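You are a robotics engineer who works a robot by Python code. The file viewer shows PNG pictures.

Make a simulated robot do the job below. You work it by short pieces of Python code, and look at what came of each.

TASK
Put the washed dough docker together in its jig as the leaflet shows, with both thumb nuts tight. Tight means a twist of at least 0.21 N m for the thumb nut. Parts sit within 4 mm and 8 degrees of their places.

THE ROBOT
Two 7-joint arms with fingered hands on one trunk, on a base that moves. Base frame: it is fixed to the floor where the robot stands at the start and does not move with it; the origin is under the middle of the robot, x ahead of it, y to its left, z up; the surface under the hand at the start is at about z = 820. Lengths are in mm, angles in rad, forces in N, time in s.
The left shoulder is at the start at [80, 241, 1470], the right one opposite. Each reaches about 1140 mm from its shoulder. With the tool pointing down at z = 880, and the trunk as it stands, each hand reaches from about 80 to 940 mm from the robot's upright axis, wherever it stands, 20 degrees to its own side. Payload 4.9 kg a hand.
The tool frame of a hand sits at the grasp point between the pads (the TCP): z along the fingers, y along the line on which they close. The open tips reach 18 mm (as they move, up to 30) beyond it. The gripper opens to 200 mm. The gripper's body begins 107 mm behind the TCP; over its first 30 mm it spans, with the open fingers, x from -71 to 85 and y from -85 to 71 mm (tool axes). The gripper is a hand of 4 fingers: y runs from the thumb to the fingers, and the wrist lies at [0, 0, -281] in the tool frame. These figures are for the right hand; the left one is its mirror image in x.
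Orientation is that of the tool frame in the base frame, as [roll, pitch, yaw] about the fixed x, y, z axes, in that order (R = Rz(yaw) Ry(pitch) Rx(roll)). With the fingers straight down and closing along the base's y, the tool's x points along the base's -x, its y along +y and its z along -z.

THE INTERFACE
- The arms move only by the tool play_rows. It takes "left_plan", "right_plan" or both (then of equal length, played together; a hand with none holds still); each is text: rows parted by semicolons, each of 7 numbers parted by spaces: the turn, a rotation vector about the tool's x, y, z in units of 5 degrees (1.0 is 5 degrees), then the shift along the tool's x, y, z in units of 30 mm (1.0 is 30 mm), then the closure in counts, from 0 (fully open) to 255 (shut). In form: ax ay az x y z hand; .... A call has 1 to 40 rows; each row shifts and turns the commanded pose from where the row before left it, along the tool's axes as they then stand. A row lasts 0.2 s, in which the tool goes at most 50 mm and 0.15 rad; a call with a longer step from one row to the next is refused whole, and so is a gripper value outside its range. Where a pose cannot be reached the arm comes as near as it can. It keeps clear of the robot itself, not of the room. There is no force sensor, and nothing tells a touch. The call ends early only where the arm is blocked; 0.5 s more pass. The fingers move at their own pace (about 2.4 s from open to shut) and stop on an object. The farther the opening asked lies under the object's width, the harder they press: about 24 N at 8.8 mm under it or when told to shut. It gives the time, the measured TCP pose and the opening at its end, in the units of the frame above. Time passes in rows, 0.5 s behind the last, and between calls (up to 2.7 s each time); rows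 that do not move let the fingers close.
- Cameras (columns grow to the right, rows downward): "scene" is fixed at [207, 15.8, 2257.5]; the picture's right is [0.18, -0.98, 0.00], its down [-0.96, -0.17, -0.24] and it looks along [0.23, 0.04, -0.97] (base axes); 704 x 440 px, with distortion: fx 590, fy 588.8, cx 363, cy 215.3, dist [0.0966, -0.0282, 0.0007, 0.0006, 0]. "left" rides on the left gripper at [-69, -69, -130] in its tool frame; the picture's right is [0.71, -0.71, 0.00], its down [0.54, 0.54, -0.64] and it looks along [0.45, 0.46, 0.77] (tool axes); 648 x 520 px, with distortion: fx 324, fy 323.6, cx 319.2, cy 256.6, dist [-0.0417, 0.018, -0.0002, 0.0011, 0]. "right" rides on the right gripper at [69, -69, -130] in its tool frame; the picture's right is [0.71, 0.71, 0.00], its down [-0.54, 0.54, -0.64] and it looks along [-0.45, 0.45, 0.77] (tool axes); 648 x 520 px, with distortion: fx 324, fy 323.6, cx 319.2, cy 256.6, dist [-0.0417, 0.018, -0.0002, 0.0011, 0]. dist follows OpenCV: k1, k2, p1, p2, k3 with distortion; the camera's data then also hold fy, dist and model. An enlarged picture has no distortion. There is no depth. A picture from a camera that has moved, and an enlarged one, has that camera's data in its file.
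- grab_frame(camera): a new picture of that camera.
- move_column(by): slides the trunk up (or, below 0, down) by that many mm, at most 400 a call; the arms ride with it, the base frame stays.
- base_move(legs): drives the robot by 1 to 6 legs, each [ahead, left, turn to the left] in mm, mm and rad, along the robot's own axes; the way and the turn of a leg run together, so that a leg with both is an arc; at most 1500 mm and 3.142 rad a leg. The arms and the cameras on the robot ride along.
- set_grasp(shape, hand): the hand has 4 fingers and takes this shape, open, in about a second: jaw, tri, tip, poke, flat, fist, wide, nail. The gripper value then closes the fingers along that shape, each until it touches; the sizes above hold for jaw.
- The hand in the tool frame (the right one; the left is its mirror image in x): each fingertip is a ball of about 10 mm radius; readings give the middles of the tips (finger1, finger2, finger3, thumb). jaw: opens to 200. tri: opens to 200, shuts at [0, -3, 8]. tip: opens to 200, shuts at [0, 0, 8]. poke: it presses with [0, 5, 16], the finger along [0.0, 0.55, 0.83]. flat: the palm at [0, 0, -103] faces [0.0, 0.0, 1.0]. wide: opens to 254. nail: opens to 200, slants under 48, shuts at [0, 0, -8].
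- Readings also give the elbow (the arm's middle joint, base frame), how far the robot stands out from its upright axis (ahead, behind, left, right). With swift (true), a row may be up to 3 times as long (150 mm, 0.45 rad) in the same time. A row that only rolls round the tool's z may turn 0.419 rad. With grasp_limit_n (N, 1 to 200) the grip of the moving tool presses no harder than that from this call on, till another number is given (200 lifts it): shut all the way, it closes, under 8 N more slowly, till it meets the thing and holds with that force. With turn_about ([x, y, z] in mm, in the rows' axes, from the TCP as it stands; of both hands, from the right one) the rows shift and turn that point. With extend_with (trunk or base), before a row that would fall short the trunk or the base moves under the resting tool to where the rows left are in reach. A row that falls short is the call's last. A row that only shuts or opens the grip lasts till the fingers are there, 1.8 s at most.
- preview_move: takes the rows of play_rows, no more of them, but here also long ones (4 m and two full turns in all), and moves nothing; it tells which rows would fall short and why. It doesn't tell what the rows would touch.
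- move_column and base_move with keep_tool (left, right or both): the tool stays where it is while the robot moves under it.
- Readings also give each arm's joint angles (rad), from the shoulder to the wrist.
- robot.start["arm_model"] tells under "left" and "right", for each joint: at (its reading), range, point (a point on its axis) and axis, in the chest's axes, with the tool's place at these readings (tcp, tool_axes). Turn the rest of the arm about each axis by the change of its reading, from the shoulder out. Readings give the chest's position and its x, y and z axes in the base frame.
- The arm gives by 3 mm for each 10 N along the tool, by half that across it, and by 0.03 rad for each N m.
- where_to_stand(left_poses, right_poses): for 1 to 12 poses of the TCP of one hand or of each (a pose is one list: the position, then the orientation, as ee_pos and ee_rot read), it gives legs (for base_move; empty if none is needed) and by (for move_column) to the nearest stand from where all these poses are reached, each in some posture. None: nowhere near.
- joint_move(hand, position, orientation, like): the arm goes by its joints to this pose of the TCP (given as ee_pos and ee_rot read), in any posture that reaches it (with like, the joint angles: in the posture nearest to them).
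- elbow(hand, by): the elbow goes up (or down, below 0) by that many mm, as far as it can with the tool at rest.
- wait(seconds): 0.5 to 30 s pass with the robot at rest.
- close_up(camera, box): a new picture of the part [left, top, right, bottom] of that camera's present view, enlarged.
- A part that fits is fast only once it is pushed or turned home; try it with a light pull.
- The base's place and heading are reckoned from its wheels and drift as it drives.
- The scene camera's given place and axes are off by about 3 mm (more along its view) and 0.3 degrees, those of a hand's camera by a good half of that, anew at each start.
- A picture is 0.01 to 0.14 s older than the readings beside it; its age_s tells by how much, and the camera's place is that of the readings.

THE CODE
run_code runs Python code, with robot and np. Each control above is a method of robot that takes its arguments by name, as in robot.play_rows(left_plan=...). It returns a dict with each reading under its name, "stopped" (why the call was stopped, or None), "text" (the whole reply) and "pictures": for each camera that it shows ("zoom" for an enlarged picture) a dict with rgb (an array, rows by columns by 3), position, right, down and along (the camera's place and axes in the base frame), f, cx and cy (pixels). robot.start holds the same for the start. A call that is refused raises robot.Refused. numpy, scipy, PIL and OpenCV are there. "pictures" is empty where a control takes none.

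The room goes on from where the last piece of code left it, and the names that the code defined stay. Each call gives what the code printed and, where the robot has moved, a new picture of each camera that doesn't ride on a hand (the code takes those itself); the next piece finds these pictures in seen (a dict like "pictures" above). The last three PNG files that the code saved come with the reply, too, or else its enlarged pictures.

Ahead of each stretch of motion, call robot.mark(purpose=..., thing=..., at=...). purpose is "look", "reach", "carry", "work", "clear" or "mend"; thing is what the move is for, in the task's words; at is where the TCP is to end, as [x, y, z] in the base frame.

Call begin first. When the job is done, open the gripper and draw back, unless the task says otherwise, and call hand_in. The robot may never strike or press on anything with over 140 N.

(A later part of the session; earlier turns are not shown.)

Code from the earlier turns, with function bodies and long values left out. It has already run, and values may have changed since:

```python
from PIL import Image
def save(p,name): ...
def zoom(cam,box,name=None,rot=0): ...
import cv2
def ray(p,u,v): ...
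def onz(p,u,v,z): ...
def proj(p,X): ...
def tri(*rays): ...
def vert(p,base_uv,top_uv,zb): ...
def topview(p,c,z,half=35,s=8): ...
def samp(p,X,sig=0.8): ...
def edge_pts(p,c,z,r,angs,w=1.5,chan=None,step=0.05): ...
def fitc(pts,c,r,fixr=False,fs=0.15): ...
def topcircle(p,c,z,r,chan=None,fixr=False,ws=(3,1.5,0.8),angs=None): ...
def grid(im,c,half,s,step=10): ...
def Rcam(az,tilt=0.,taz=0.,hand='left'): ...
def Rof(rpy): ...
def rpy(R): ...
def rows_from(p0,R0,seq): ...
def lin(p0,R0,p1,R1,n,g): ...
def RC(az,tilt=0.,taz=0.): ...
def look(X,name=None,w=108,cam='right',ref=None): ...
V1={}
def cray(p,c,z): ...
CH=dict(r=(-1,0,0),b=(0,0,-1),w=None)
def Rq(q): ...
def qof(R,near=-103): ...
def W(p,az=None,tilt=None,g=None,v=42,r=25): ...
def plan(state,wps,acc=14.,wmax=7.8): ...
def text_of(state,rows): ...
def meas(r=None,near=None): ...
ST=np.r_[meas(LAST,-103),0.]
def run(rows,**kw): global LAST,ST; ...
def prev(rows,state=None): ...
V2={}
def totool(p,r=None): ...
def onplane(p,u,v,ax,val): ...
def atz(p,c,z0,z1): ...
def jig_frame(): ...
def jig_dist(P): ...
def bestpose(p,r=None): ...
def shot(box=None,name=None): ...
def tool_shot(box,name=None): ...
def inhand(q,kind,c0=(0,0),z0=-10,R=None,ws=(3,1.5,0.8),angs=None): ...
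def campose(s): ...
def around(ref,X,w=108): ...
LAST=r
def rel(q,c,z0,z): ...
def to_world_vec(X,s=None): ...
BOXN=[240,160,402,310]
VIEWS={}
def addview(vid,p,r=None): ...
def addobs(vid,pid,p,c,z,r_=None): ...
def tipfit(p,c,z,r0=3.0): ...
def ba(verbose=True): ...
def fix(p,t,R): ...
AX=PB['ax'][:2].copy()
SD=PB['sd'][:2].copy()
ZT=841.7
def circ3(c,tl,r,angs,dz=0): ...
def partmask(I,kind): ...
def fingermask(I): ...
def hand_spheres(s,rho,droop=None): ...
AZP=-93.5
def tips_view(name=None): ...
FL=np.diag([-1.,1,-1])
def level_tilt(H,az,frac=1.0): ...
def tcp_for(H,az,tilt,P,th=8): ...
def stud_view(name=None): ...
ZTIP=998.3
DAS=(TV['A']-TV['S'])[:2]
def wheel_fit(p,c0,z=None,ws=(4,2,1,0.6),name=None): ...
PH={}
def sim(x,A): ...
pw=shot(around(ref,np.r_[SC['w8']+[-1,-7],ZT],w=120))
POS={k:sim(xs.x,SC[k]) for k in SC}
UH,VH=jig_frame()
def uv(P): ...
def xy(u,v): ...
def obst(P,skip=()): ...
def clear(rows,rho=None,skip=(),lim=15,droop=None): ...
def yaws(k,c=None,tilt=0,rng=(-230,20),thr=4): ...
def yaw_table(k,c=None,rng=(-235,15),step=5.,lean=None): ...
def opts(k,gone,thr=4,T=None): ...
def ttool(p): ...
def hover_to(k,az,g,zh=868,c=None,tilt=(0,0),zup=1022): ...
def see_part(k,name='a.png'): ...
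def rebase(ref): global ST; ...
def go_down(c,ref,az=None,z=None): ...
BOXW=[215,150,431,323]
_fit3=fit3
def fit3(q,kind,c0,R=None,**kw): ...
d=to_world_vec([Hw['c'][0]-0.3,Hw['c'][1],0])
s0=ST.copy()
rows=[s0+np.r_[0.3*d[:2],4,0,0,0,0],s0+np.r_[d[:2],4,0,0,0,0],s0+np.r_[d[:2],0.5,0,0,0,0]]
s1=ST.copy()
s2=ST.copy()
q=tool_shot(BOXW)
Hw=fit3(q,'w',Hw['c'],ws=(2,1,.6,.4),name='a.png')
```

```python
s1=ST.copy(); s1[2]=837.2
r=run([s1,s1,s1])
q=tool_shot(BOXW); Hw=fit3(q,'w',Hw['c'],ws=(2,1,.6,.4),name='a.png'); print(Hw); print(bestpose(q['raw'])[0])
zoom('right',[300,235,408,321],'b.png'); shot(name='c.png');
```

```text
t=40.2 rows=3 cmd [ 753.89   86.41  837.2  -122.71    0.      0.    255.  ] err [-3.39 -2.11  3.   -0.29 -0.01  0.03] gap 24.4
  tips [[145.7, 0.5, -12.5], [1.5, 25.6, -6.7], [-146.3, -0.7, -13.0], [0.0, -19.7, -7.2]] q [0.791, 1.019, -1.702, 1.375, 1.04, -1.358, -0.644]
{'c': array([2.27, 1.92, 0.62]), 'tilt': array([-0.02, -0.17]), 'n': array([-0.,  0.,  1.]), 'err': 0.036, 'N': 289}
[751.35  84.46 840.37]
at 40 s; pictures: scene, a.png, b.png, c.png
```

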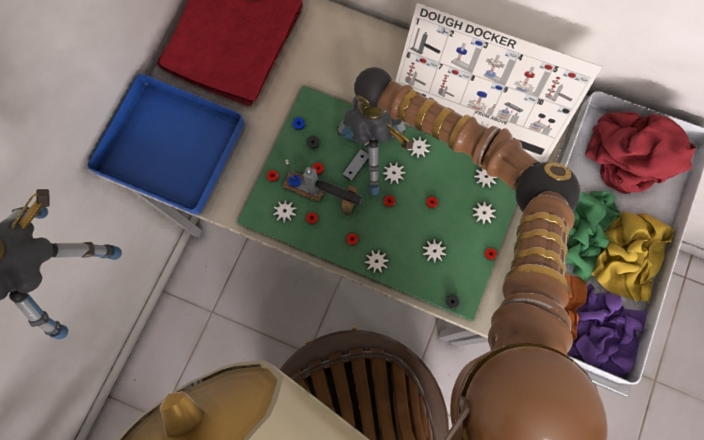

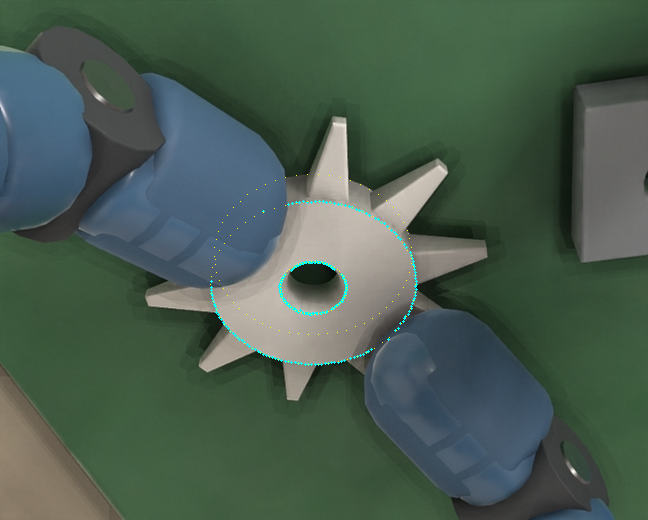

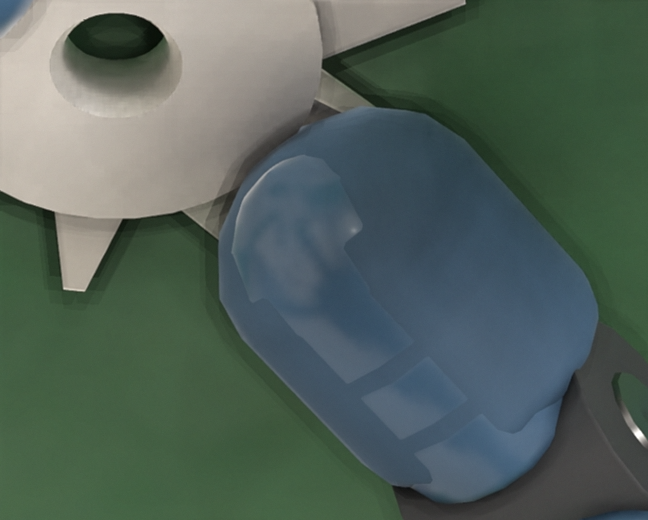

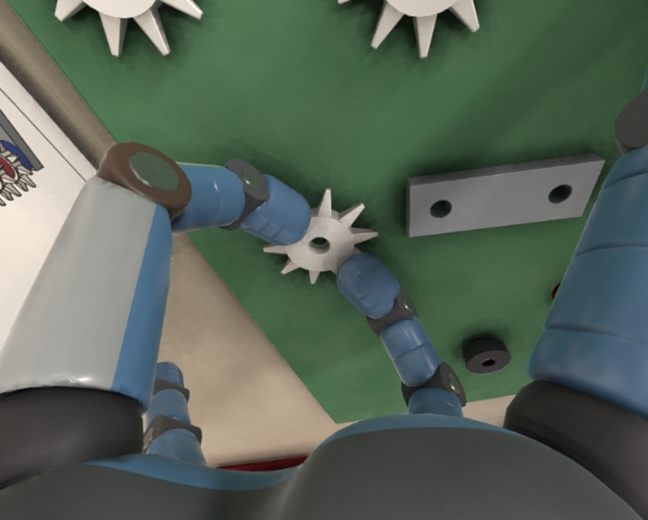

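```python
robot.mark(purpose='carry',thing='first spiked wheel onto the axle',at=[600,252.7,975])
r=run([ST+np.r_[0,0,dz,0,0,0,0] for dz in (3,8,14)])
q=tool_shot(BOXW,'b.png'); Hw=fit3(q,'w',Hw['c'],ws=(2,1,.6,.4),name='a.png'); print(Hw); print(bestpose(q['raw'])[0])
```

```text
t=41.3 rows=3 cmd [ 753.89   86.41  851.2  -122.71    0.      0.    255.  ] err [-2.79 -0.21 -0.6  -0.17  0.13 -0.07] gap 25.0
  tips [[131.4, -0.6, -1.6], [0.1, 26.2, -6.7], [-129.4, 0.2, -0.5], [0.0, -19.7, -7.2]] q [0.798, 1.028, -1.695, 1.401, 1.045, -1.375, -0.635]
{'c': array([2.76, 2.61, 0.64]), 'tilt': array([-0.13, -0.87]), 'n': array([-0.02,  0.  ,  1.  ]), 'err': 0.044, 'N': 296}
[751.63  86.52 851.59]
at 41 s; pictures: scene, b.png, a.png
```

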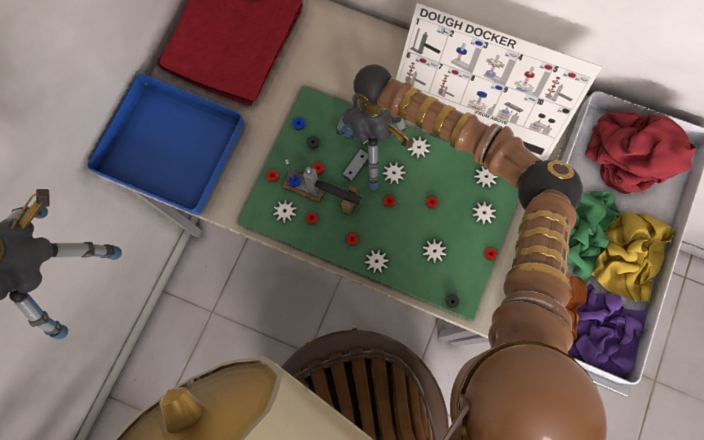

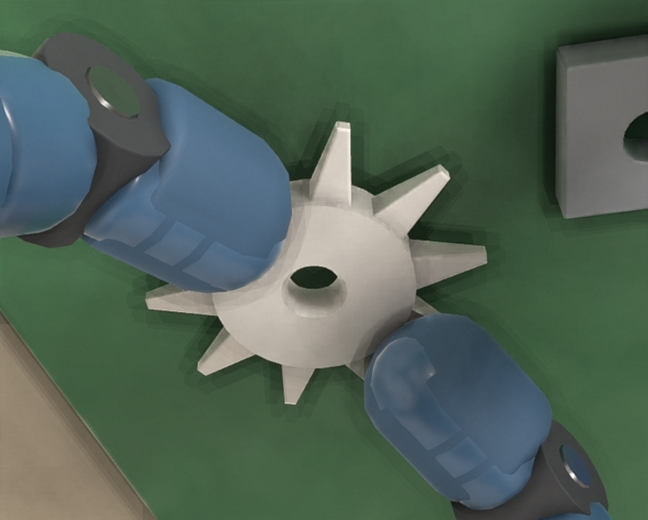

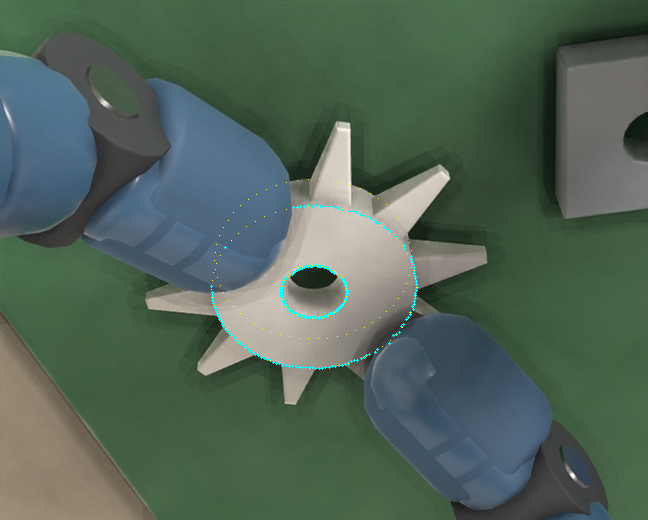

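```python
def hold(kind,H0=None,name='a.png'):
    q=tool_shot(BOXW if kind=='w' else BOXN)
    c0=H0['c'] if H0 else (0.5,0,4); t0=np.radians(H0['tilt']) if H0 else (0,0)
    H=fit3(q,kind,c0,tl0=t0,ws=(3.5,2.5,1.5,1.,0.6,0.4) if not H0 else (2,1.2,.6,.4),name=name,th=12 if kind=='n' else 8)
    H['t'],H['R']=bestpose(q['raw']); print('held',H['c'],'tilt',H['tilt'],'err',H['err'],H['N']); return H
def carry(H,gap=10,az=None,check=True):
    global ST
    az=AZP if az is None else az
    ST[:3]=H['t']
    tl=level_tilt(H,az)
    if np.hypot(*tl)<2: tl=np.zeros(2)
    tg=tcp_for(H,az,tl,np.r_[AX,ZTIP+gap])
    p=ST[:3].copy(); L=np.linalg.norm(tg[:2]-p[:2]); e=(tg[:2]-p[:2])/L
    zup=tg[2]+22
    wps=[W(p+[0,0,22],v=12,r=8),W(np.r_[p[:2]+e*max(0,(L-200))*0.3,zup+5],az=ST[3]+0.45*(az-ST[3]),v=36,r=70),W(np.r_[tg[:2],zup],az=az,tilt=tl,v=40,r=14),W(tg,v=10)]
    rows=plan(ST,wps,acc=10)
    cl=clear(rows[2:],23,skip=(CUR,),lim=9); pv=prev(rows); print(len(rows),cl,pv)
    if check and (min([v[0] for v in cl.values()]+[9])<3 or 'every row' not in pv): print('NOT RUN'); return None
    return run(rows)
def align(kind,H0):
    c_,r_,ref=stud_view('b.png'); H=hold(kind,H0)
    under=ref['t']+ref['R']@FL@(H['c']-8*H['n']); miss=under[:2]-c_-DAS; nw=ref['R']@FL@H['n']
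    print('stud',c_,round(r_,2),'underside',under,'miss',miss,'off level deg',round(np.degrees(np.arccos(nw[2])),1),'tcp err',ref['t']-ST[:3])
    ok=abs(r_-2.98)<0.12 and np.linalg.norm(c_-SD)<2.5 and H['err']<0.1
    return dict(H=H,miss=miss,under=under,ok=ok,ref=ref)
AX=np.array([600.4,252.8]); SD=AX-DAS
CUR='w1'
H=hold('w',Hw); r=carry(H)
AL=align('w',H)
```

```text
held [2.75 2.6  0.67] tilt [-0.12 -0.84] err 0.044 294
15 {} every row is in reach
t=44.7 rows=15 cmd [ 599.97  248.96 1015.63  -93.5     0.      0.    255.  ] err [-1.07 -1.76 -0.63 -0.04  0.02 -0.11] gap 24.7
  tips [[131.4, -0.6, -1.6], [1.4, 26.1, -6.5], [-129.9, 0.9, -1.7], [0.0, -19.7, -7.2]] q [0.538, 1.203, -1.62, 1.74, 1.196, -1.583, -0.625]
held [2.33 2.84 0.37] tilt [-0.17 -0.8 ] err 0.035 296
stud [588.9  201.91] 2.96 underside [ 599.1   251.53 1006.92] miss [-1.06 -1.15] off level deg 0.8 tcp err [-0.84 -1.17 -1.09]
at 45 s; pictures: scene, b.png, a.png
```

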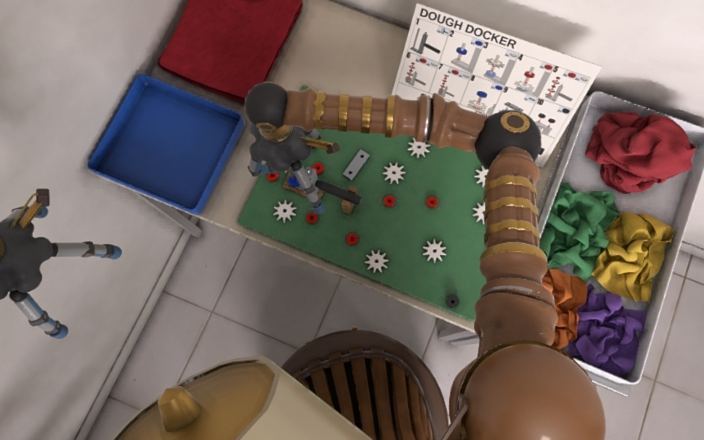

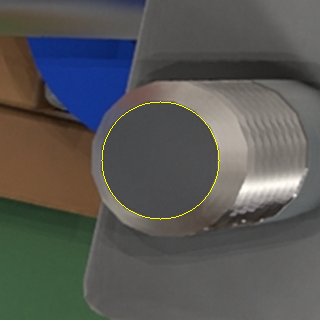

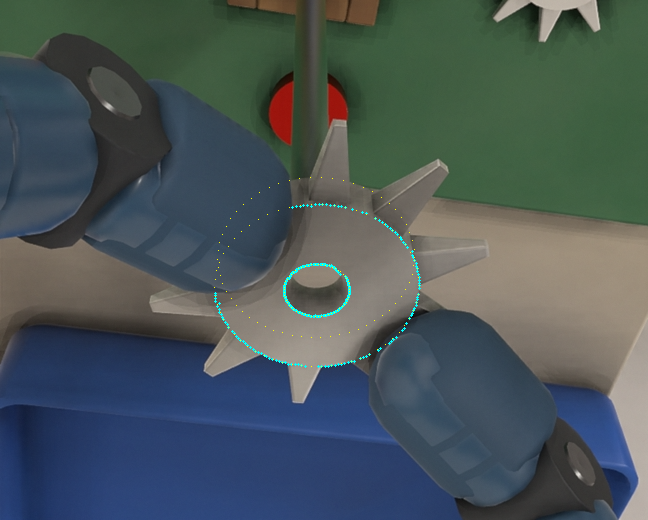

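```python
def insert(AL,depth=34):
    p1=ST[:3]-np.r_[AL['miss'],0]; g=AL['under'][2]-ZTIP
    rows=plan(ST,[W(p1+[0,0,-(g-4)],v=5,r=1.5),W(p1+[0,0,-g-8],v=5,r=3),W(p1+[0,0,-g-depth],v=12)])
    print(clear(rows,23,skip=(CUR,),lim=5))
    r=run(rows); return r
r=insert(AL)
H=hold('w',AL['H'])
```

```text
{}
t=46.4 rows=6 cmd [601.03 250.11 973.02 -93.5    0.     0.   255.  ] err [-2.53  0.09 -0.42 -0.04  0.1  -0.03] gap 24.7
  tips [[131.4, -0.6, -1.6], [1.4, 26.1, -6.5], [-129.9, 0.9, -1.7], [0.0, -19.7, -7.2]] q [0.531, 1.154, -1.656, 1.691, 1.143, -1.538, -0.649]
held [2.38 2.85 0.29] tilt [ 0.01 -0.58] err 0.047 240
at 46 s; pictures: scene, a.png
```

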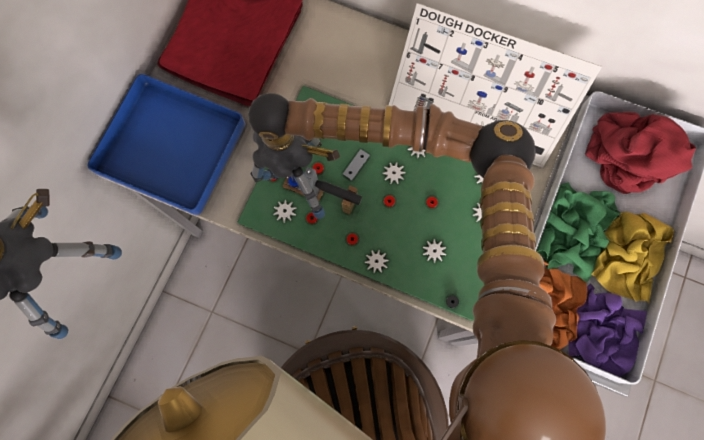

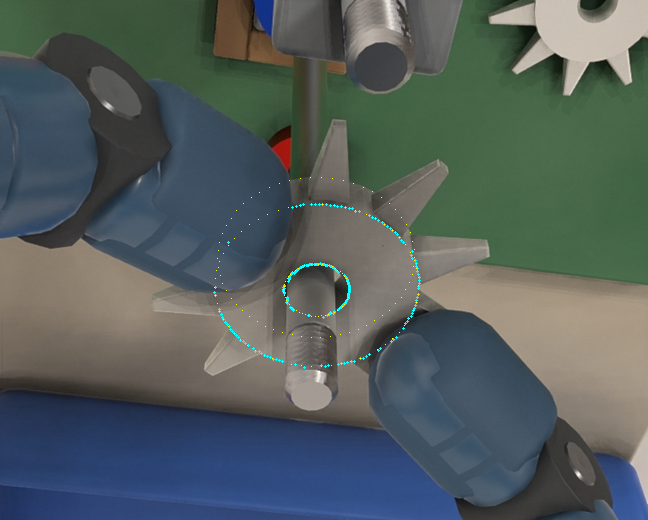

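```python
del POS['w1']; NST=2
def best_drag(k,cands,rng=(-130,-20),thr=5):
    out=[]
    for (u,v) in cands:
        c=xy(u,v); o=opts(k,set(),thr,yaw_table(k,c,rng=rng,step=5.))
        if o: out.append((round(float(np.linalg.norm(c-POS[k])),0),(u,v),max(o,key=lambda t:min(t[1],9)-0.01*abs(t[0]-AZP))))
    return sorted(out)
for o in best_drag('r3',[(u,v) for u in (60,70,77,85,95) for v in (-100,-105,-110,-115,-120)])[:10]: print(o)
```

```text
(29.0, (77, -100), (-80.0, 6.9, 'handle'))
(30.0, (70, -100), (-80.0, 6.9, 'handle'))
(30.0, (85, -100), (-30.0, 7.3, 'post'))
(34.0, (60, -100), (-80.0, 6.9, 'handle'))
(34.0, (77, -105), (-30.0, 8.7, 'r4'))
(34.0, (95, -100), (-25.0, 10.6, 'post'))
(35.0, (70, -105), (-80.0, 11.8, 'handle'))
(35.0, (85, -105), (-25.0, 11.7, 'support'))
(38.0, (60, -105), (-80.0, 11.8, 'handle'))
(39.0, (77, -110), (-65.0, 10.4, 'w7'))
at 46 s; pictures: none, as the robot has not moved
```

```python
def release(thing,g=196):
    robot.mark(purpose='clear',thing=thing,at=(ST[:3]+[0,0,50]).tolist())
    s=ST.copy(); s[6]=g
    r=run([s],grasp_limit_n=200); ref=shot(name='c.png'); rebase(ref); return ref
def dirv(a): return np.array([np.cos(np.radians(a)),np.sin(np.radians(a))])
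ref=release('first spiked wheel')
azd=-62; RHO=55
hc=POS['r3']-RHO*dirv(azd+45)
rows=plan(ST,[W(np.r_[ST[:2],1034],v=30,r=18),W(np.r_[hc,1030],az=azd,g=160,v=36,r=40),W(np.r_[hc,960],g=140,v=34),W(np.r_[hc,874],v=30)],acc=10)
print(len(rows),clear(rows,lim=14),prev(rows))
print(clear(np.r_[hc,857,azd,0,0,140],lim=14))
```

```text
t=47.9 rows=1 cmd [601.03 250.11 973.02 -93.5    0.     0.   196.  ] err [-2.63  0.09 -0.02 -0.04  0.02 -0.11] gap 46.9
  tips [[145.7, 0.2, -13.1], [-0.2, 32.3, -7.9], [-145.0, -0.2, -12.9], [0.4, -33.6, -8.4]] q [0.531, 1.154, -1.656, 1.693, 1.141, -1.538, -0.648]
13 {} every row is in reach
{'r3': (-2.7, 'th', 0)}
at 48 s; pictures: scene, c.png
```

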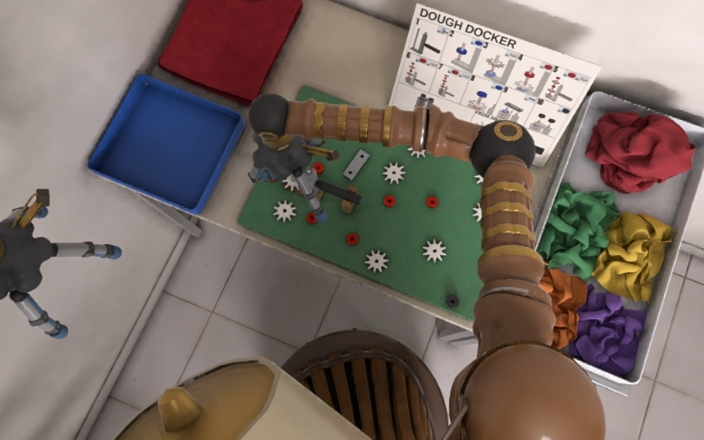

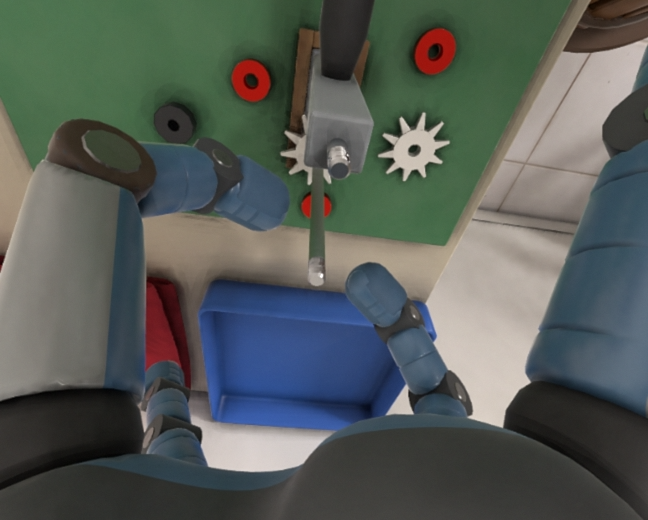

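```python
robot.mark(purpose='reach',thing='red spacer beside the post',at=np.r_[hc,858].tolist())
r=run(rows)
c,ref=see_part('r3'); save(ref,'b.png')
def tipw(i,ref): return ref['t']+ref['R']@np.array(LAST['right_fingertips'][i])
print('thumb',tipw(3,ref))
```

```text
t=50.9 rows=13 cmd [462.12 209.05 874.   -62.     0.     0.   140.  ] err [ 0.18 -1.45 -0.1   0.14 -0.15 -0.19] gap 89.8
  tips [[145.7, 0.2, -13.1], [-0.2, 53.6, 8.0], [-145.0, -0.2, -12.9], [-0.1, -54.2, 7.6]] q [0.578, 1.068, -1.946, 1.897, 0.963, -1.419, -0.923]
r3 [516.96 192.55] 13.57 0.016 was [514.71 192.97]
tcp [462.49 207.62 873.59] offset [ 54.46 -15.06]
thumb [514.42 192.03 866.09]
at 51 s; pictures: scene, a.png, b.png
```

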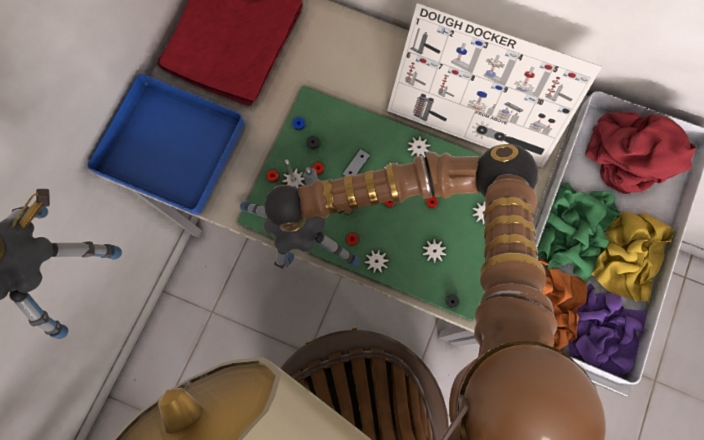

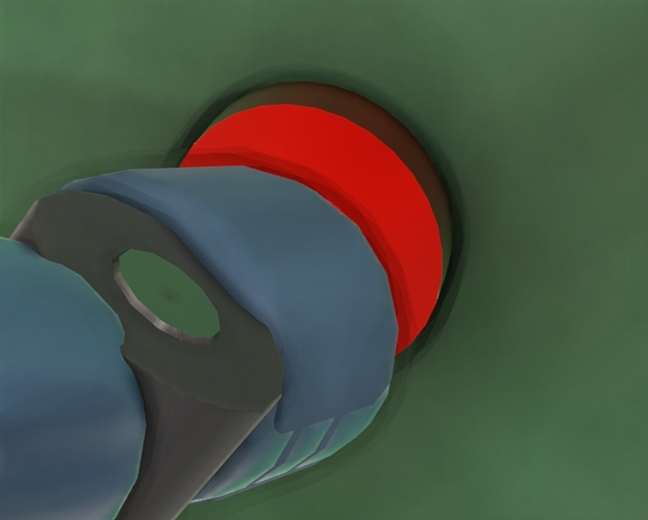

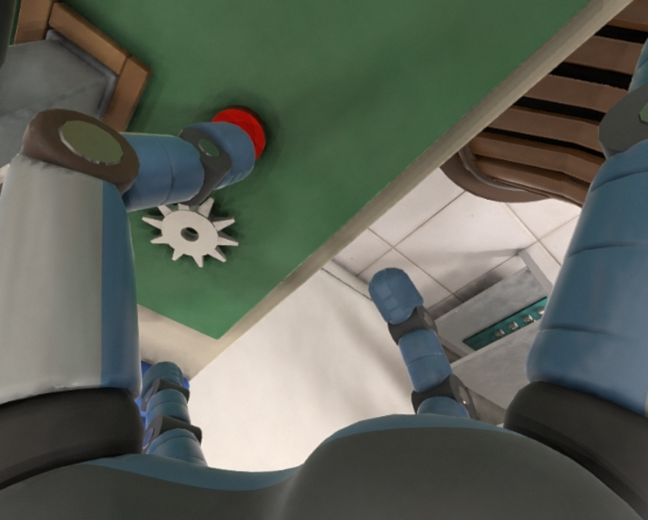

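```python
rebase(ref); d=np.array([516.5,192.6])-tipw(3,ref)[:2]
p1=np.r_[ST[:2]+d,857.3]
r=run(plan(ST,[W(p1+[0,0,7],v=8,r=3),W(p1,v=4)]))
ref=shot(); print(ref['t'],tipw(3,ref))
shot(around(ref,np.r_[516.5,192.6,ZT],w=130),'a.png');
```

```text
t=51.9 rows=4 cmd [464.58 208.19 857.3  -62.     0.     0.   140.  ] err [ 1.22 -1.19  0.4   0.14 -0.28 -0.21] gap 89.9
  tips [[145.7, 0.2, -13.1], [-0.2, 53.6, 8.0], [-145.0, -0.2, -12.9], [-0.2, -53.0, 8.3]] q [0.576, 1.054, -1.958, 1.868, 0.946, -1.398, -0.935]
[464.72 207.46 857.66] [515.54 192.31 849.59]
at 52 s; pictures: scene, a.png
```

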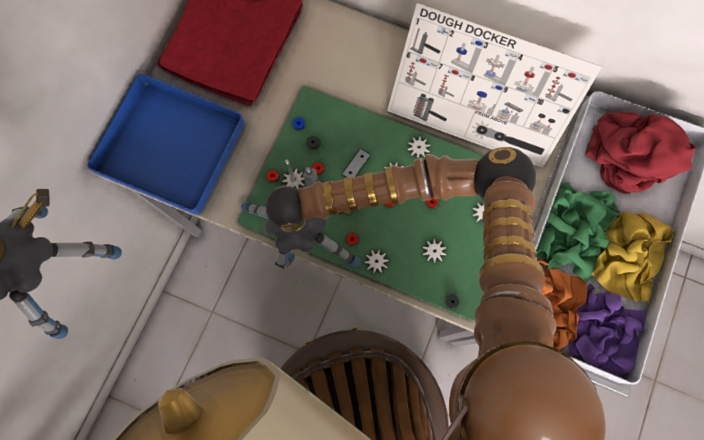

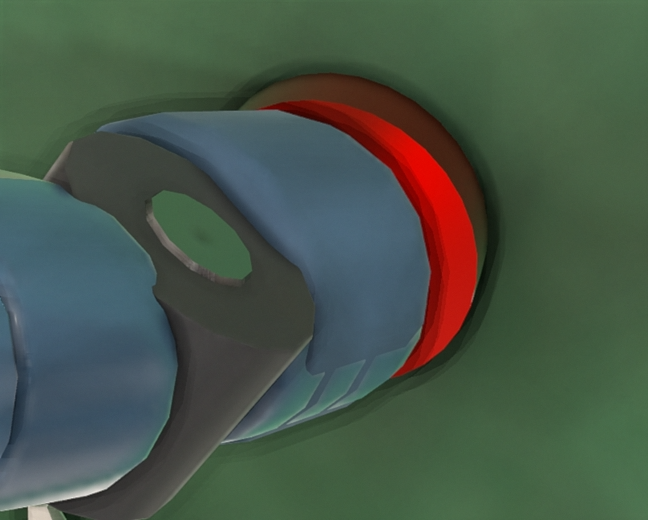

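```python
robot.mark(purpose='work',thing='slide the red spacer clear of the post',at=np.r_[ST[:2]-37*VH,856].tolist())
dd=xy(75,-107)-POS['r3']
p0_=ST[:3].copy()
rows=plan(ST,[W(p0_+np.r_[0.05*dd,-1.2],v=5,r=1),W(p0_+np.r_[dd,-1.2],v=9)],acc=6)
r=run(rows)
ref=shot(name='b.png'); print(ref['t'],tipw(3,ref))
shot(around(ref,np.r_[tipw(3,ref)[:2],ZT],w=130),'a.png');
```

```text
t=53.2 rows=5 cmd [429.61 217.85 856.1  -62.     0.     0.   140.  ] err [ 0.49  1.25  0.5   0.14 -0.66 -0.1 ] gap 89.7
  tips [[145.7, 0.2, -13.1], [-0.2, 53.6, 8.0], [-145.0, -0.2, -12.9], [0.2, -54.0, 7.4]] q [0.534, 1.025, -1.963, 1.892, 0.909, -1.426, -0.866]
[430.28 219.12 856.11] [481.99 203.3  849.29]
at 53 s; pictures: scene, b.png, a.png
```

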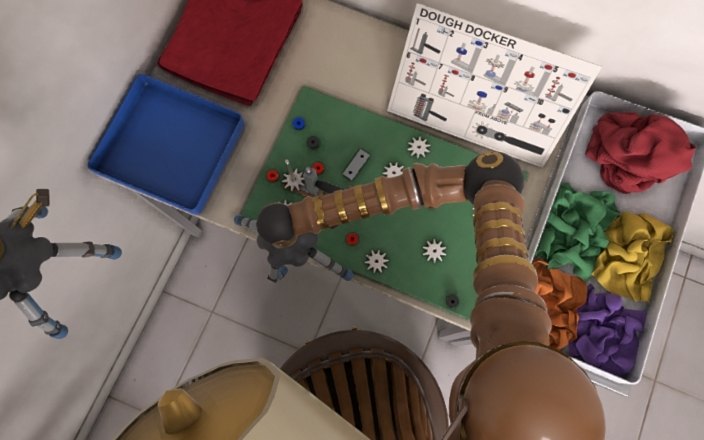

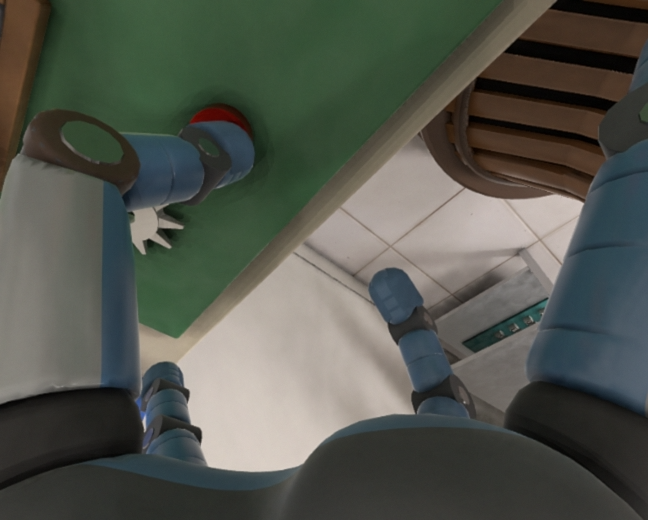

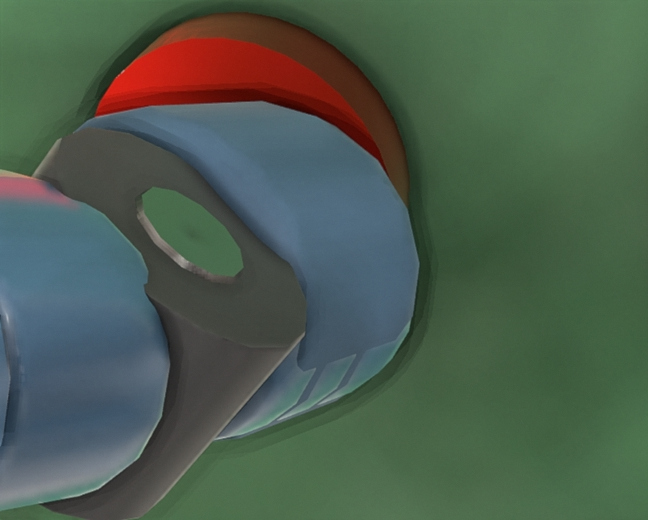

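```python
p=shot(around(ref,np.r_[486,201,ZT+8],w=140))
c,r_,e=topcircle(p,(487,201),ZT,13.5,CH['r'],ws=(4,2,1,.6),fixr=True,angs=np.radians(np.linspace(-150,-30,60))); print(c,e,uv(c))
t=topview(p,c,ZT,25,10); cv2.circle(t,(250,250),135,(255,255,0),1); Image.fromarray(t).save('a.png')
POS['r3']=c
print(opts('r3',set(),2,yaw_table('r3',rng=(-110,-10),step=4.)))
```

```text
[490.57 201.17] 0.010148289448936865 (np.float64(74.0910837676038), np.float64(-96.11298830260426))
[(-82.0, 4.1, 'handle'), (-78.0, 2.1, 'handle'), (-30.0, 3.6, 'post')]
at 53 s; pictures: a.png
```

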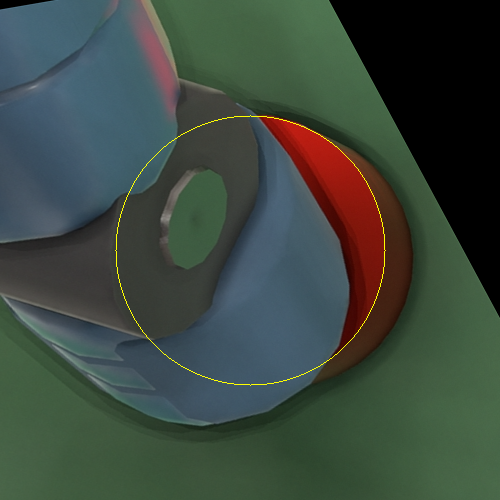

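```python
p0_=ST[:3].copy(); dd=-11*VH
r=run(plan(ST,[W(p0_+np.r_[dd,-0.5],v=6)],acc=6))
ref=shot(); p=shot(around(ref,np.r_[POS['r3']+dd,ZT+8],w=140))
c,r_,e=topcircle(p,POS['r3']+dd,ZT,13.5,CH['r'],ws=(4,2,1,.6),fixr=True,angs=np.radians(np.linspace(-150,-30,60))); print(c,e,uv(c),tipw(3,ref))
t=topview(p,c,ZT,25,10); cv2.circle(t,(250,250),135,(255,255,0),1); Image.fromarray(t).save('a.png')
POS['r3']=c
print(opts('r3',set(),4,yaw_table('r3',rng=(-110,-10),step=4.)))
```

```text
t=54.1 rows=3 cmd [418.87 220.22 855.6  -62.     0.     0.   140.  ] err [ 1.23 -0.82  1.    0.14 -0.54 -0.08] gap 89.1
  tips [[145.7, 0.2, -13.1], [-0.2, 53.6, 8.0], [-145.0, -0.2, -12.9], [0.2, -54.0, 7.4]] q [0.518, 1.023, -1.969, 1.899, 0.906, -1.426, -0.841]
[480.16 201.86] 0.005222756814747598 (np.float64(75.66710573945649), np.float64(-106.42620245408803)) [471.72 204.12 849.09]
[(-86.0, 6.1, 'r1'), (-82.0, 7.9, 'w8'), (-78.0, 7.7, 'w8'), (-74.0, 8.2, 'w8'), (-70.0, 9.4, 'w8'), (-66.0, 8.6, 'handle'), (-62.0, 7.5, 'w7'), (-58.0, 4.4, 'r4'), (-30.0, 7.6, 'r4'), (-26.0, 7.2, 'w8')]
at 54 s; pictures: scene, a.png
```

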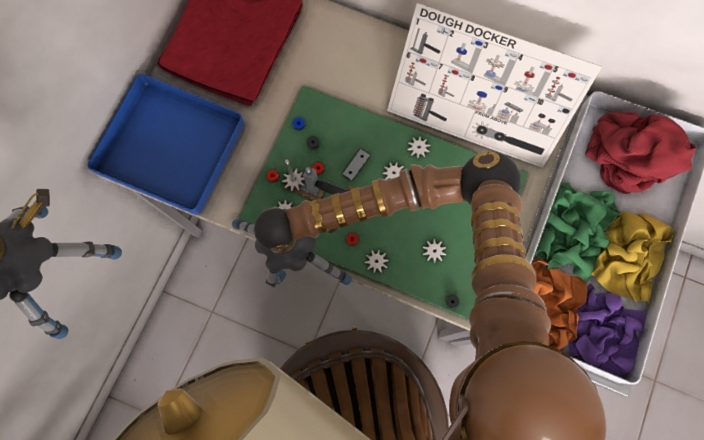

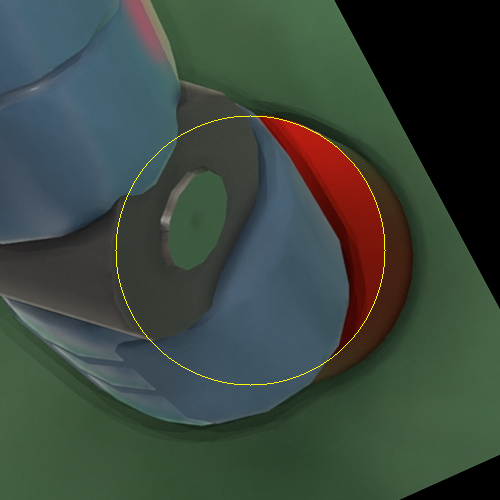

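```python
rebase(ref); CUR='r3'
robot.mark(purpose='reach',thing='first red spacer',at=np.r_[POS['r3'],834].tolist())
rows=plan(ST,[W(ST[:3]+[1,0,20],v=10,r=10),W(np.r_[POS['r3'],876],az=-72,g=201,v=12,r=8),W(np.r_[POS['r3'],864],v=6)],acc=8)
rows[2:,6]=np.maximum(rows[2:,6],np.linspace(165,260,len(rows)-2).clip(max=201))
print(len(rows),clear(rows[1:],lim=8))
r=run(rows)
c,ref=see_part('r3'); save(ref,'b.png')
```

```text
9 {'handle': (7.6, 'th', 6)}
t=56.4 rows=9 cmd [480.16 201.86 864.   -72.     0.     0.   201.  ] err [-0.26  1.74  0.1   0.17 -0.23  0.12] gap 42.1
  tips [[144.0, -0.7, -10.4], [0.4, 29.9, -8.4], [-142.4, -0.7, -10.0], [0.0, -31.1, -8.0]] q [0.607, 1.035, -1.925, 1.857, 0.948, -1.429, -0.819]
r3 [478.1  202.63] 13.53 0.009 was [480.16 201.86]
tcp [480.05 203.38 863.93] offset [-1.94 -0.75]
at 56 s; pictures: scene, a.png, b.png
```

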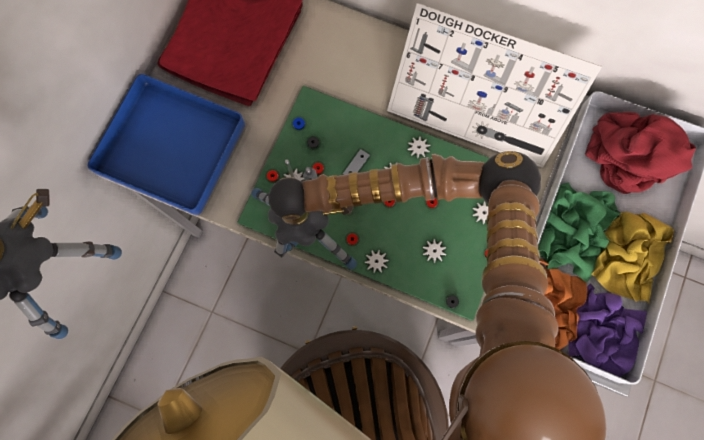

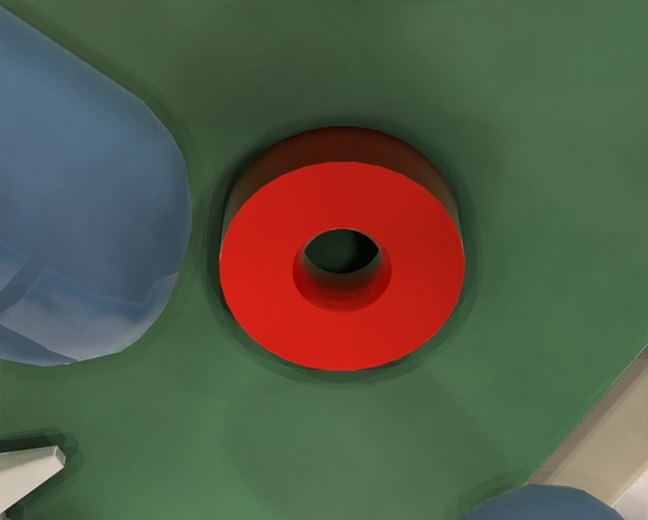

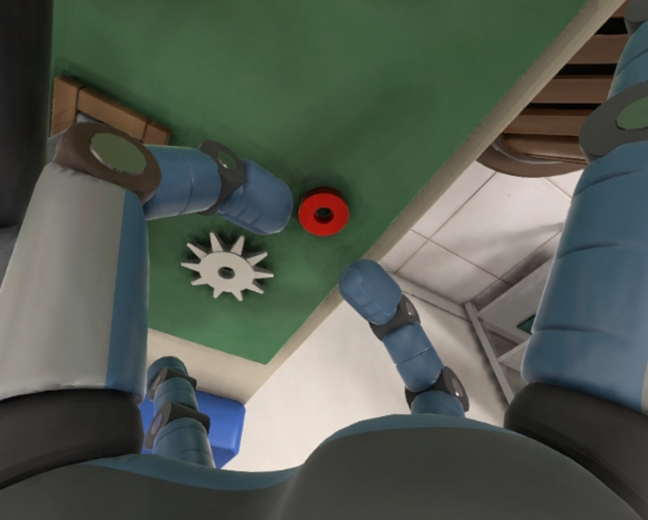

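```python
POS['r3']=c
r=go_down(c,ref,z=833.0)
H=hold('r',dict(c=np.array([0,0,8.]),tilt=np.zeros(2))); print(H['t'])
```

```text
t=57.9 rows=5 cmd [478.1  202.63 833.   -72.     0.     0.   201.  ] err [-0.5  -1.83  0.3   0.17 -0.23  0.12] gap 42.8
  tips [[143.8, 0.0, -12.3], [0.6, 30.2, -7.7], [-144.4, -0.4, -10.5], [0.0, -31.1, -8.0]] q [0.607, 1.002, -1.958, 1.808, 0.911, -1.388, -0.836]
held [1.93 1.1  7.4 ] tilt [ 55.7  -56.32] err 0.026 198
[477.77 201.25 833.57]
at 58 s; pictures: scene, a.png
```

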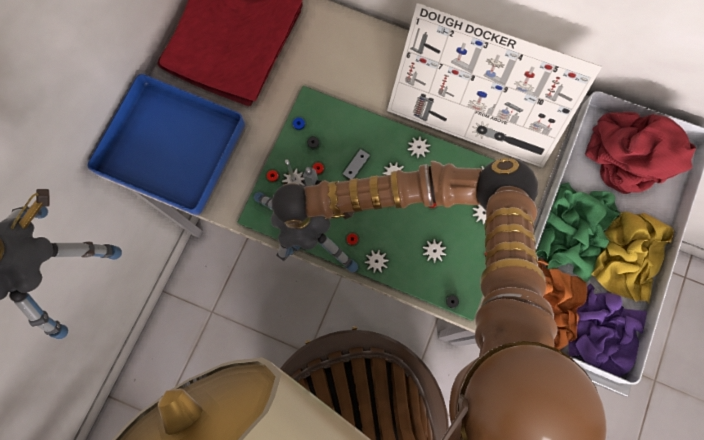

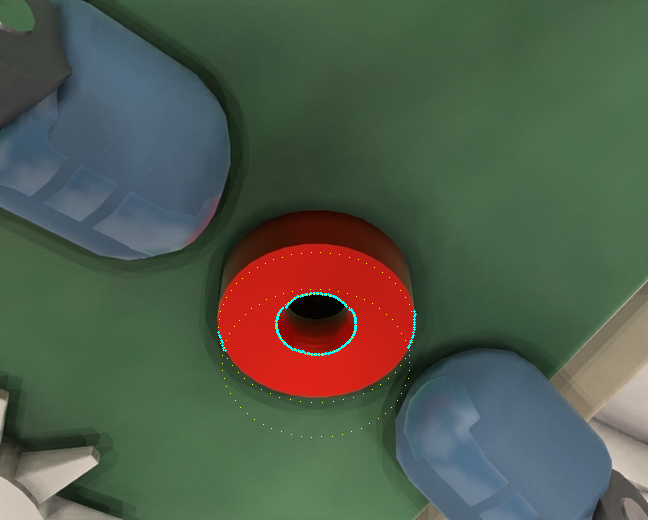

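```python
def fit3(q,kind,c0,R=None,tl0=(0,0),ws=(2.5,1.5,1.,0.6,0.4),name=None,th=8,rh=5.5):
    R=R or dict(b=15.01,r=13.51,w=17.0)[kind]
    H=_fit3(q,kind,c0,R=R,rh=rh,tl0=tl0,ws=ws[:2],prior=25.,th=th)
    H=_fit3(q,kind,H['c'],R=R,rh=rh,tl0=np.radians(H['tilt']),ws=(1.5,1.),prior=4.,th=th)
    return _fit3(q,kind,H['c'],R=R,rh=rh,tl0=np.radians(H['tilt']),ws=(1.,.6,.4),name=name,th=th)
H=hold('r',dict(c=np.array([1,0,8.]),tilt=np.zeros(2)))
s1=ST.copy(); s1[2]+=0.3; s1[:2]+=to_world_vec([H['c'][0]-0.8,0,0])[:2]*0.8; s2=s1.copy(); s2[6]=255
r=run([s1,s2,s2,s2],grasp_limit_n=5)
H=hold('r',H,'b.png')
robot.mark(purpose='carry',thing='first red spacer onto the axle',at=[600,252.7,968])
r=run([ST+np.r_[0,0,dz,0,0,0,0] for dz in (4,11,19)])
H=hold('r',H)
```

```text
held [1.61 0.82 8.23] tilt [-0.26 -0.5 ] err 0.044 281
t=59.2 rows=4 cmd [478.4  203.21 833.3  -72.     0.     0.   255.  ] err [-0.5  -1.01  0.4   0.17 -0.13  0.07] gap 23.7
  tips [[142.8, -0.3, -9.9], [0.0, 21.7, -8.3], [-143.3, -0.6, -10.2], [0.2, -20.3, -7.3]] q [0.604, 1.002, -1.955, 1.806, 0.915, -1.388, -0.838]
held [ 0.2  -0.14  7.51] tilt [-0.3  -0.44] err 0.042 276
t=60.3 rows=3 cmd [478.4  203.21 852.3  -72.     0.     0.   255.  ] err [-1.5  -2.11  0.2   0.17 -0.23  0.12] gap 24.2
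  tips [[131.3, -0.4, -2.4], [-0.4, 21.4, -8.9], [-129.3, -0.4, 0.4], [0.2, -20.3, -7.3]] q [0.607, 1.026, -1.944, 1.845, 0.934, -1.412, -0.819]
held [ 0.28 -0.23  8.32] tilt [ 0.58 -0.23] err 0.039 268
at 60 s; pictures: scene, b.png, a.png
```

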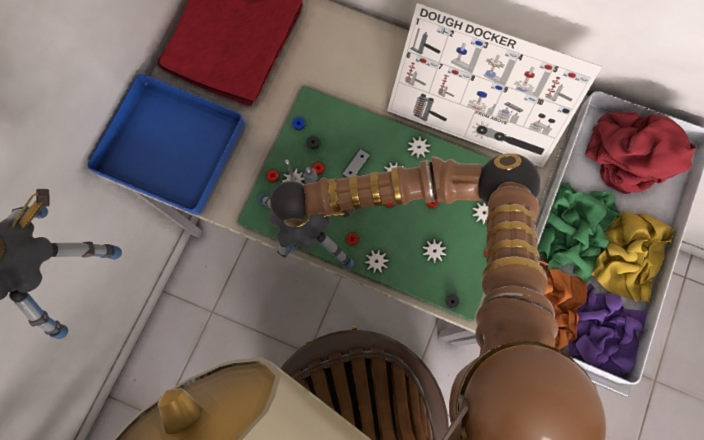

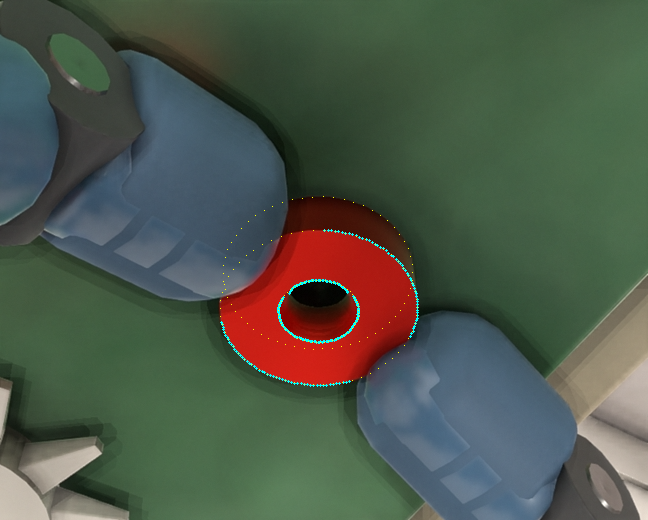

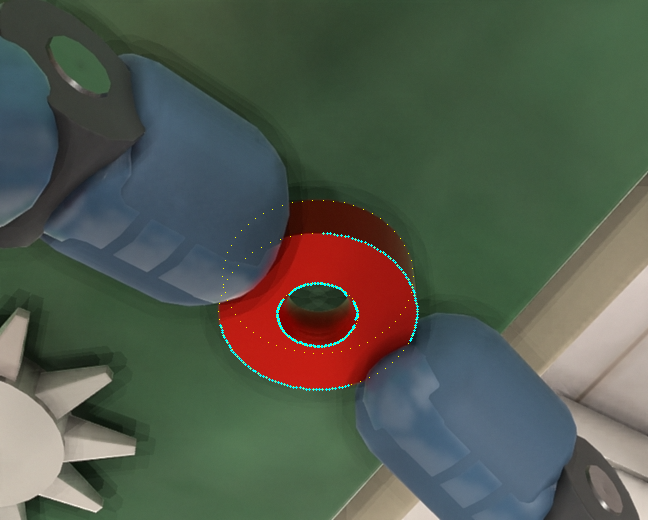

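```python
r=carry(H)
if r: AL=align('r',H)
```

```text
13 {} every row is in reach
t=63.4 rows=13 cmd [ 600.07  252.71 1007.98  -93.5     0.      0.    255.  ] err [-0.37 -0.61 -0.18  0.13 -0.09  0.27] gap 21.6
  tips [[128.8, 0.1, -0.6], [0.4, 21.4, -8.2], [-128.8, -0.3, -1.0], [0.2, -20.3, -7.3]] q [0.524, 1.171, -1.6, 1.721, 1.164, -1.604, -0.641]
held [0.63 0.02 6.48] tilt [ 1.08 -0.38] err 0.021 286
stud [589.58 202.59] 2.97 underside [ 600.38  252.78 1006.04] miss [-0.45 -0.58] off level deg 0.9 tcp err [-0.09 -0.5  -0.42]
at 63 s; pictures: scene, b.png, a.png
```

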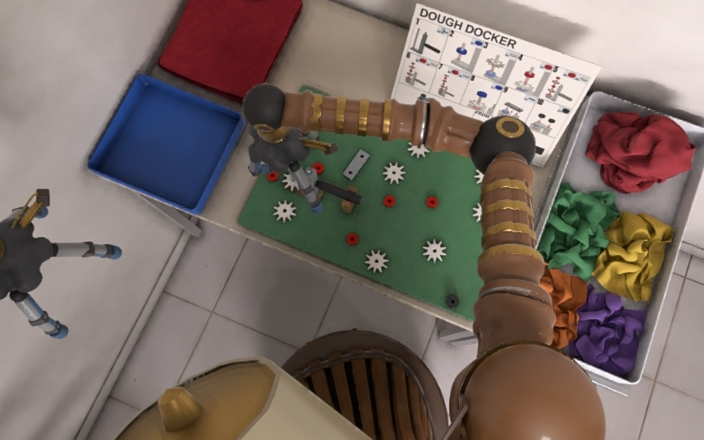

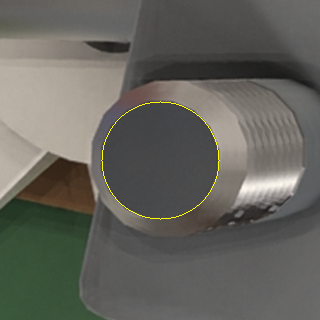

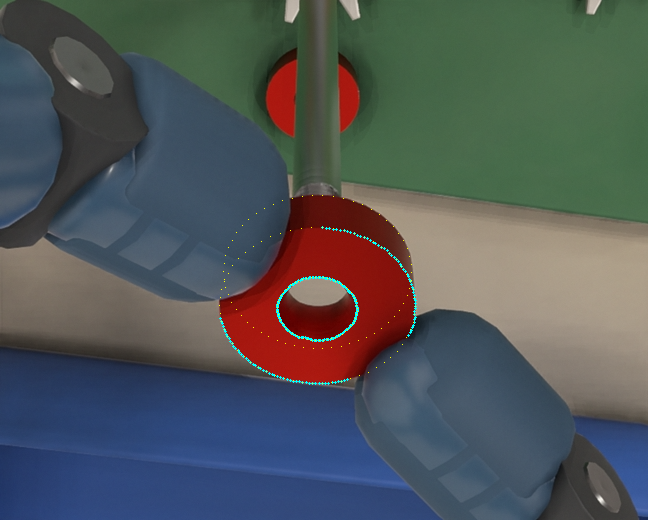

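```python
def place(kind,AL,thing,depth=34,g=196):
    global NST
    if not AL['ok'] or np.linalg.norm(AL['miss'])>4.5: print('NOT OK, stopping'); return False
    insert(AL,depth); H=hold(kind,AL['H'])
    if np.linalg.norm(H['c']-AL['H']['c'])>2.8 or np.linalg.norm(H['tilt']-AL['H']['tilt'])>12 or H['err']>0.12: print('CHECK before release'); return False
    release(thing,g); NST+=1; POS.pop(CUR,None); return True
ok=place('r',AL,'first red spacer')
for lean in (0,3,5):
  for daz in (0,1.5,3):
    az=PH['w8']+18-45-108+daz; d=dirv(az-45); tl=d*lean
    s=np.r_[0,0,0,az,tl,196]; s[:3]=np.r_[POS['w8'],846]-Rq(s[3:6])@[0,0,-8]
    print(lean,round(az,1),clear(s,33,skip=('w8',),lim=10,droop=[(146,-12)]),clear(s,23,skip=('w8',),lim=6,droop=[(130,-2)]))
```

```text
{}
t=65.0 rows=6 cmd [600.52 253.29 966.24 -93.5    0.     0.   255.  ] err [ 1.08 -0.39  0.46  0.13 -0.05  0.23] gap 22.4
  tips [[132.3, -0.2, -2.3], [0.4, 21.4, -8.2], [-131.0, -0.3, -2.0], [0.2, -20.3, -7.3]] q [0.518, 1.124, -1.635, 1.67, 1.115, -1.557, -0.667]
held [ 0.31 -0.26  7.22] tilt [-0.79  0.5 ] err 0.018 226
t=66.2 rows=1 cmd [600.52 253.29 966.24 -93.5    0.     0.   196.  ] err [ 1.08 -0.59  0.76  0.13 -0.17  0.2 ] gap 46.7
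  tips [[145.5, 0.4, -12.1], [-0.4, 32.0, -8.2], [-143.9, 0.1, -12.0], [0.0, -32.4, -8.3]] q [0.518, 1.124, -1.635, 1.67, 1.114, -1.557, -0.667]
0 -126.8 {'axle': (2.2, 'f3', 0), 'post': (4.1, 'body', 0), 'stack': (9.0, 'f3', 0)} {'axle': (2.3, 'f3', 0), 'post': (4.1, 'body', 0), 'stack': (-3.4, 'f3', 0)}
0 -125.3 {'axle': (4.2, 'f3', 0), 'post': (4.6, 'body', 0)} {'axle': (4.4, 'f3', 0), 'post': (4.6, 'body', 0), 'stack': (-2.1, 'f3', 0)}
0 -123.8 {'axle': (4.9, 'body', 0), 'post': (4.4, 'body', 0)} {'axle': (4.9, 'body', 0), 'post': (4.4, 'body', 0), 'stack': (-0.6, 'f3', 0)}
3 -126.8 {'axle': (2.4, 'f3', 0), 'post': (7.6, 'body', 0)} {'axle': (2.5, 'f3', 0), 'stack': (-1.2, 'f3', 0)}
3 -125.3 {'axle': (4.5, 'f3', 0), 'post': (7.5, 'body', 0)} {'axle': (4.5, 'f3', 0), 'stack': (0.1, 'f3', 0)}
3 -123.8 {'axle': (6.4, 'f3', 0), 'post': (7.6, 'body', 0)} {'stack': (1.5, 'f3', 0)}
5 -126.8 {'axle': (2.4, 'f3', 0)} {'axle': (2.5, 'f3', 0), 'stack': (0.4, 'f3', 0)}
5 -125.3 {'axle': (4.4, 'f3', 0)} {'axle': (4.5, 'f3', 0), 'stack': (1.8, 'f3', 0)}
5 -123.8 {'axle': (6.4, 'f3', 0), 'post': (9.9, 'body', 0)} {'stack': (3.1, 'f3', 0)}
at 66 s; pictures: scene, a.png, c.png
```

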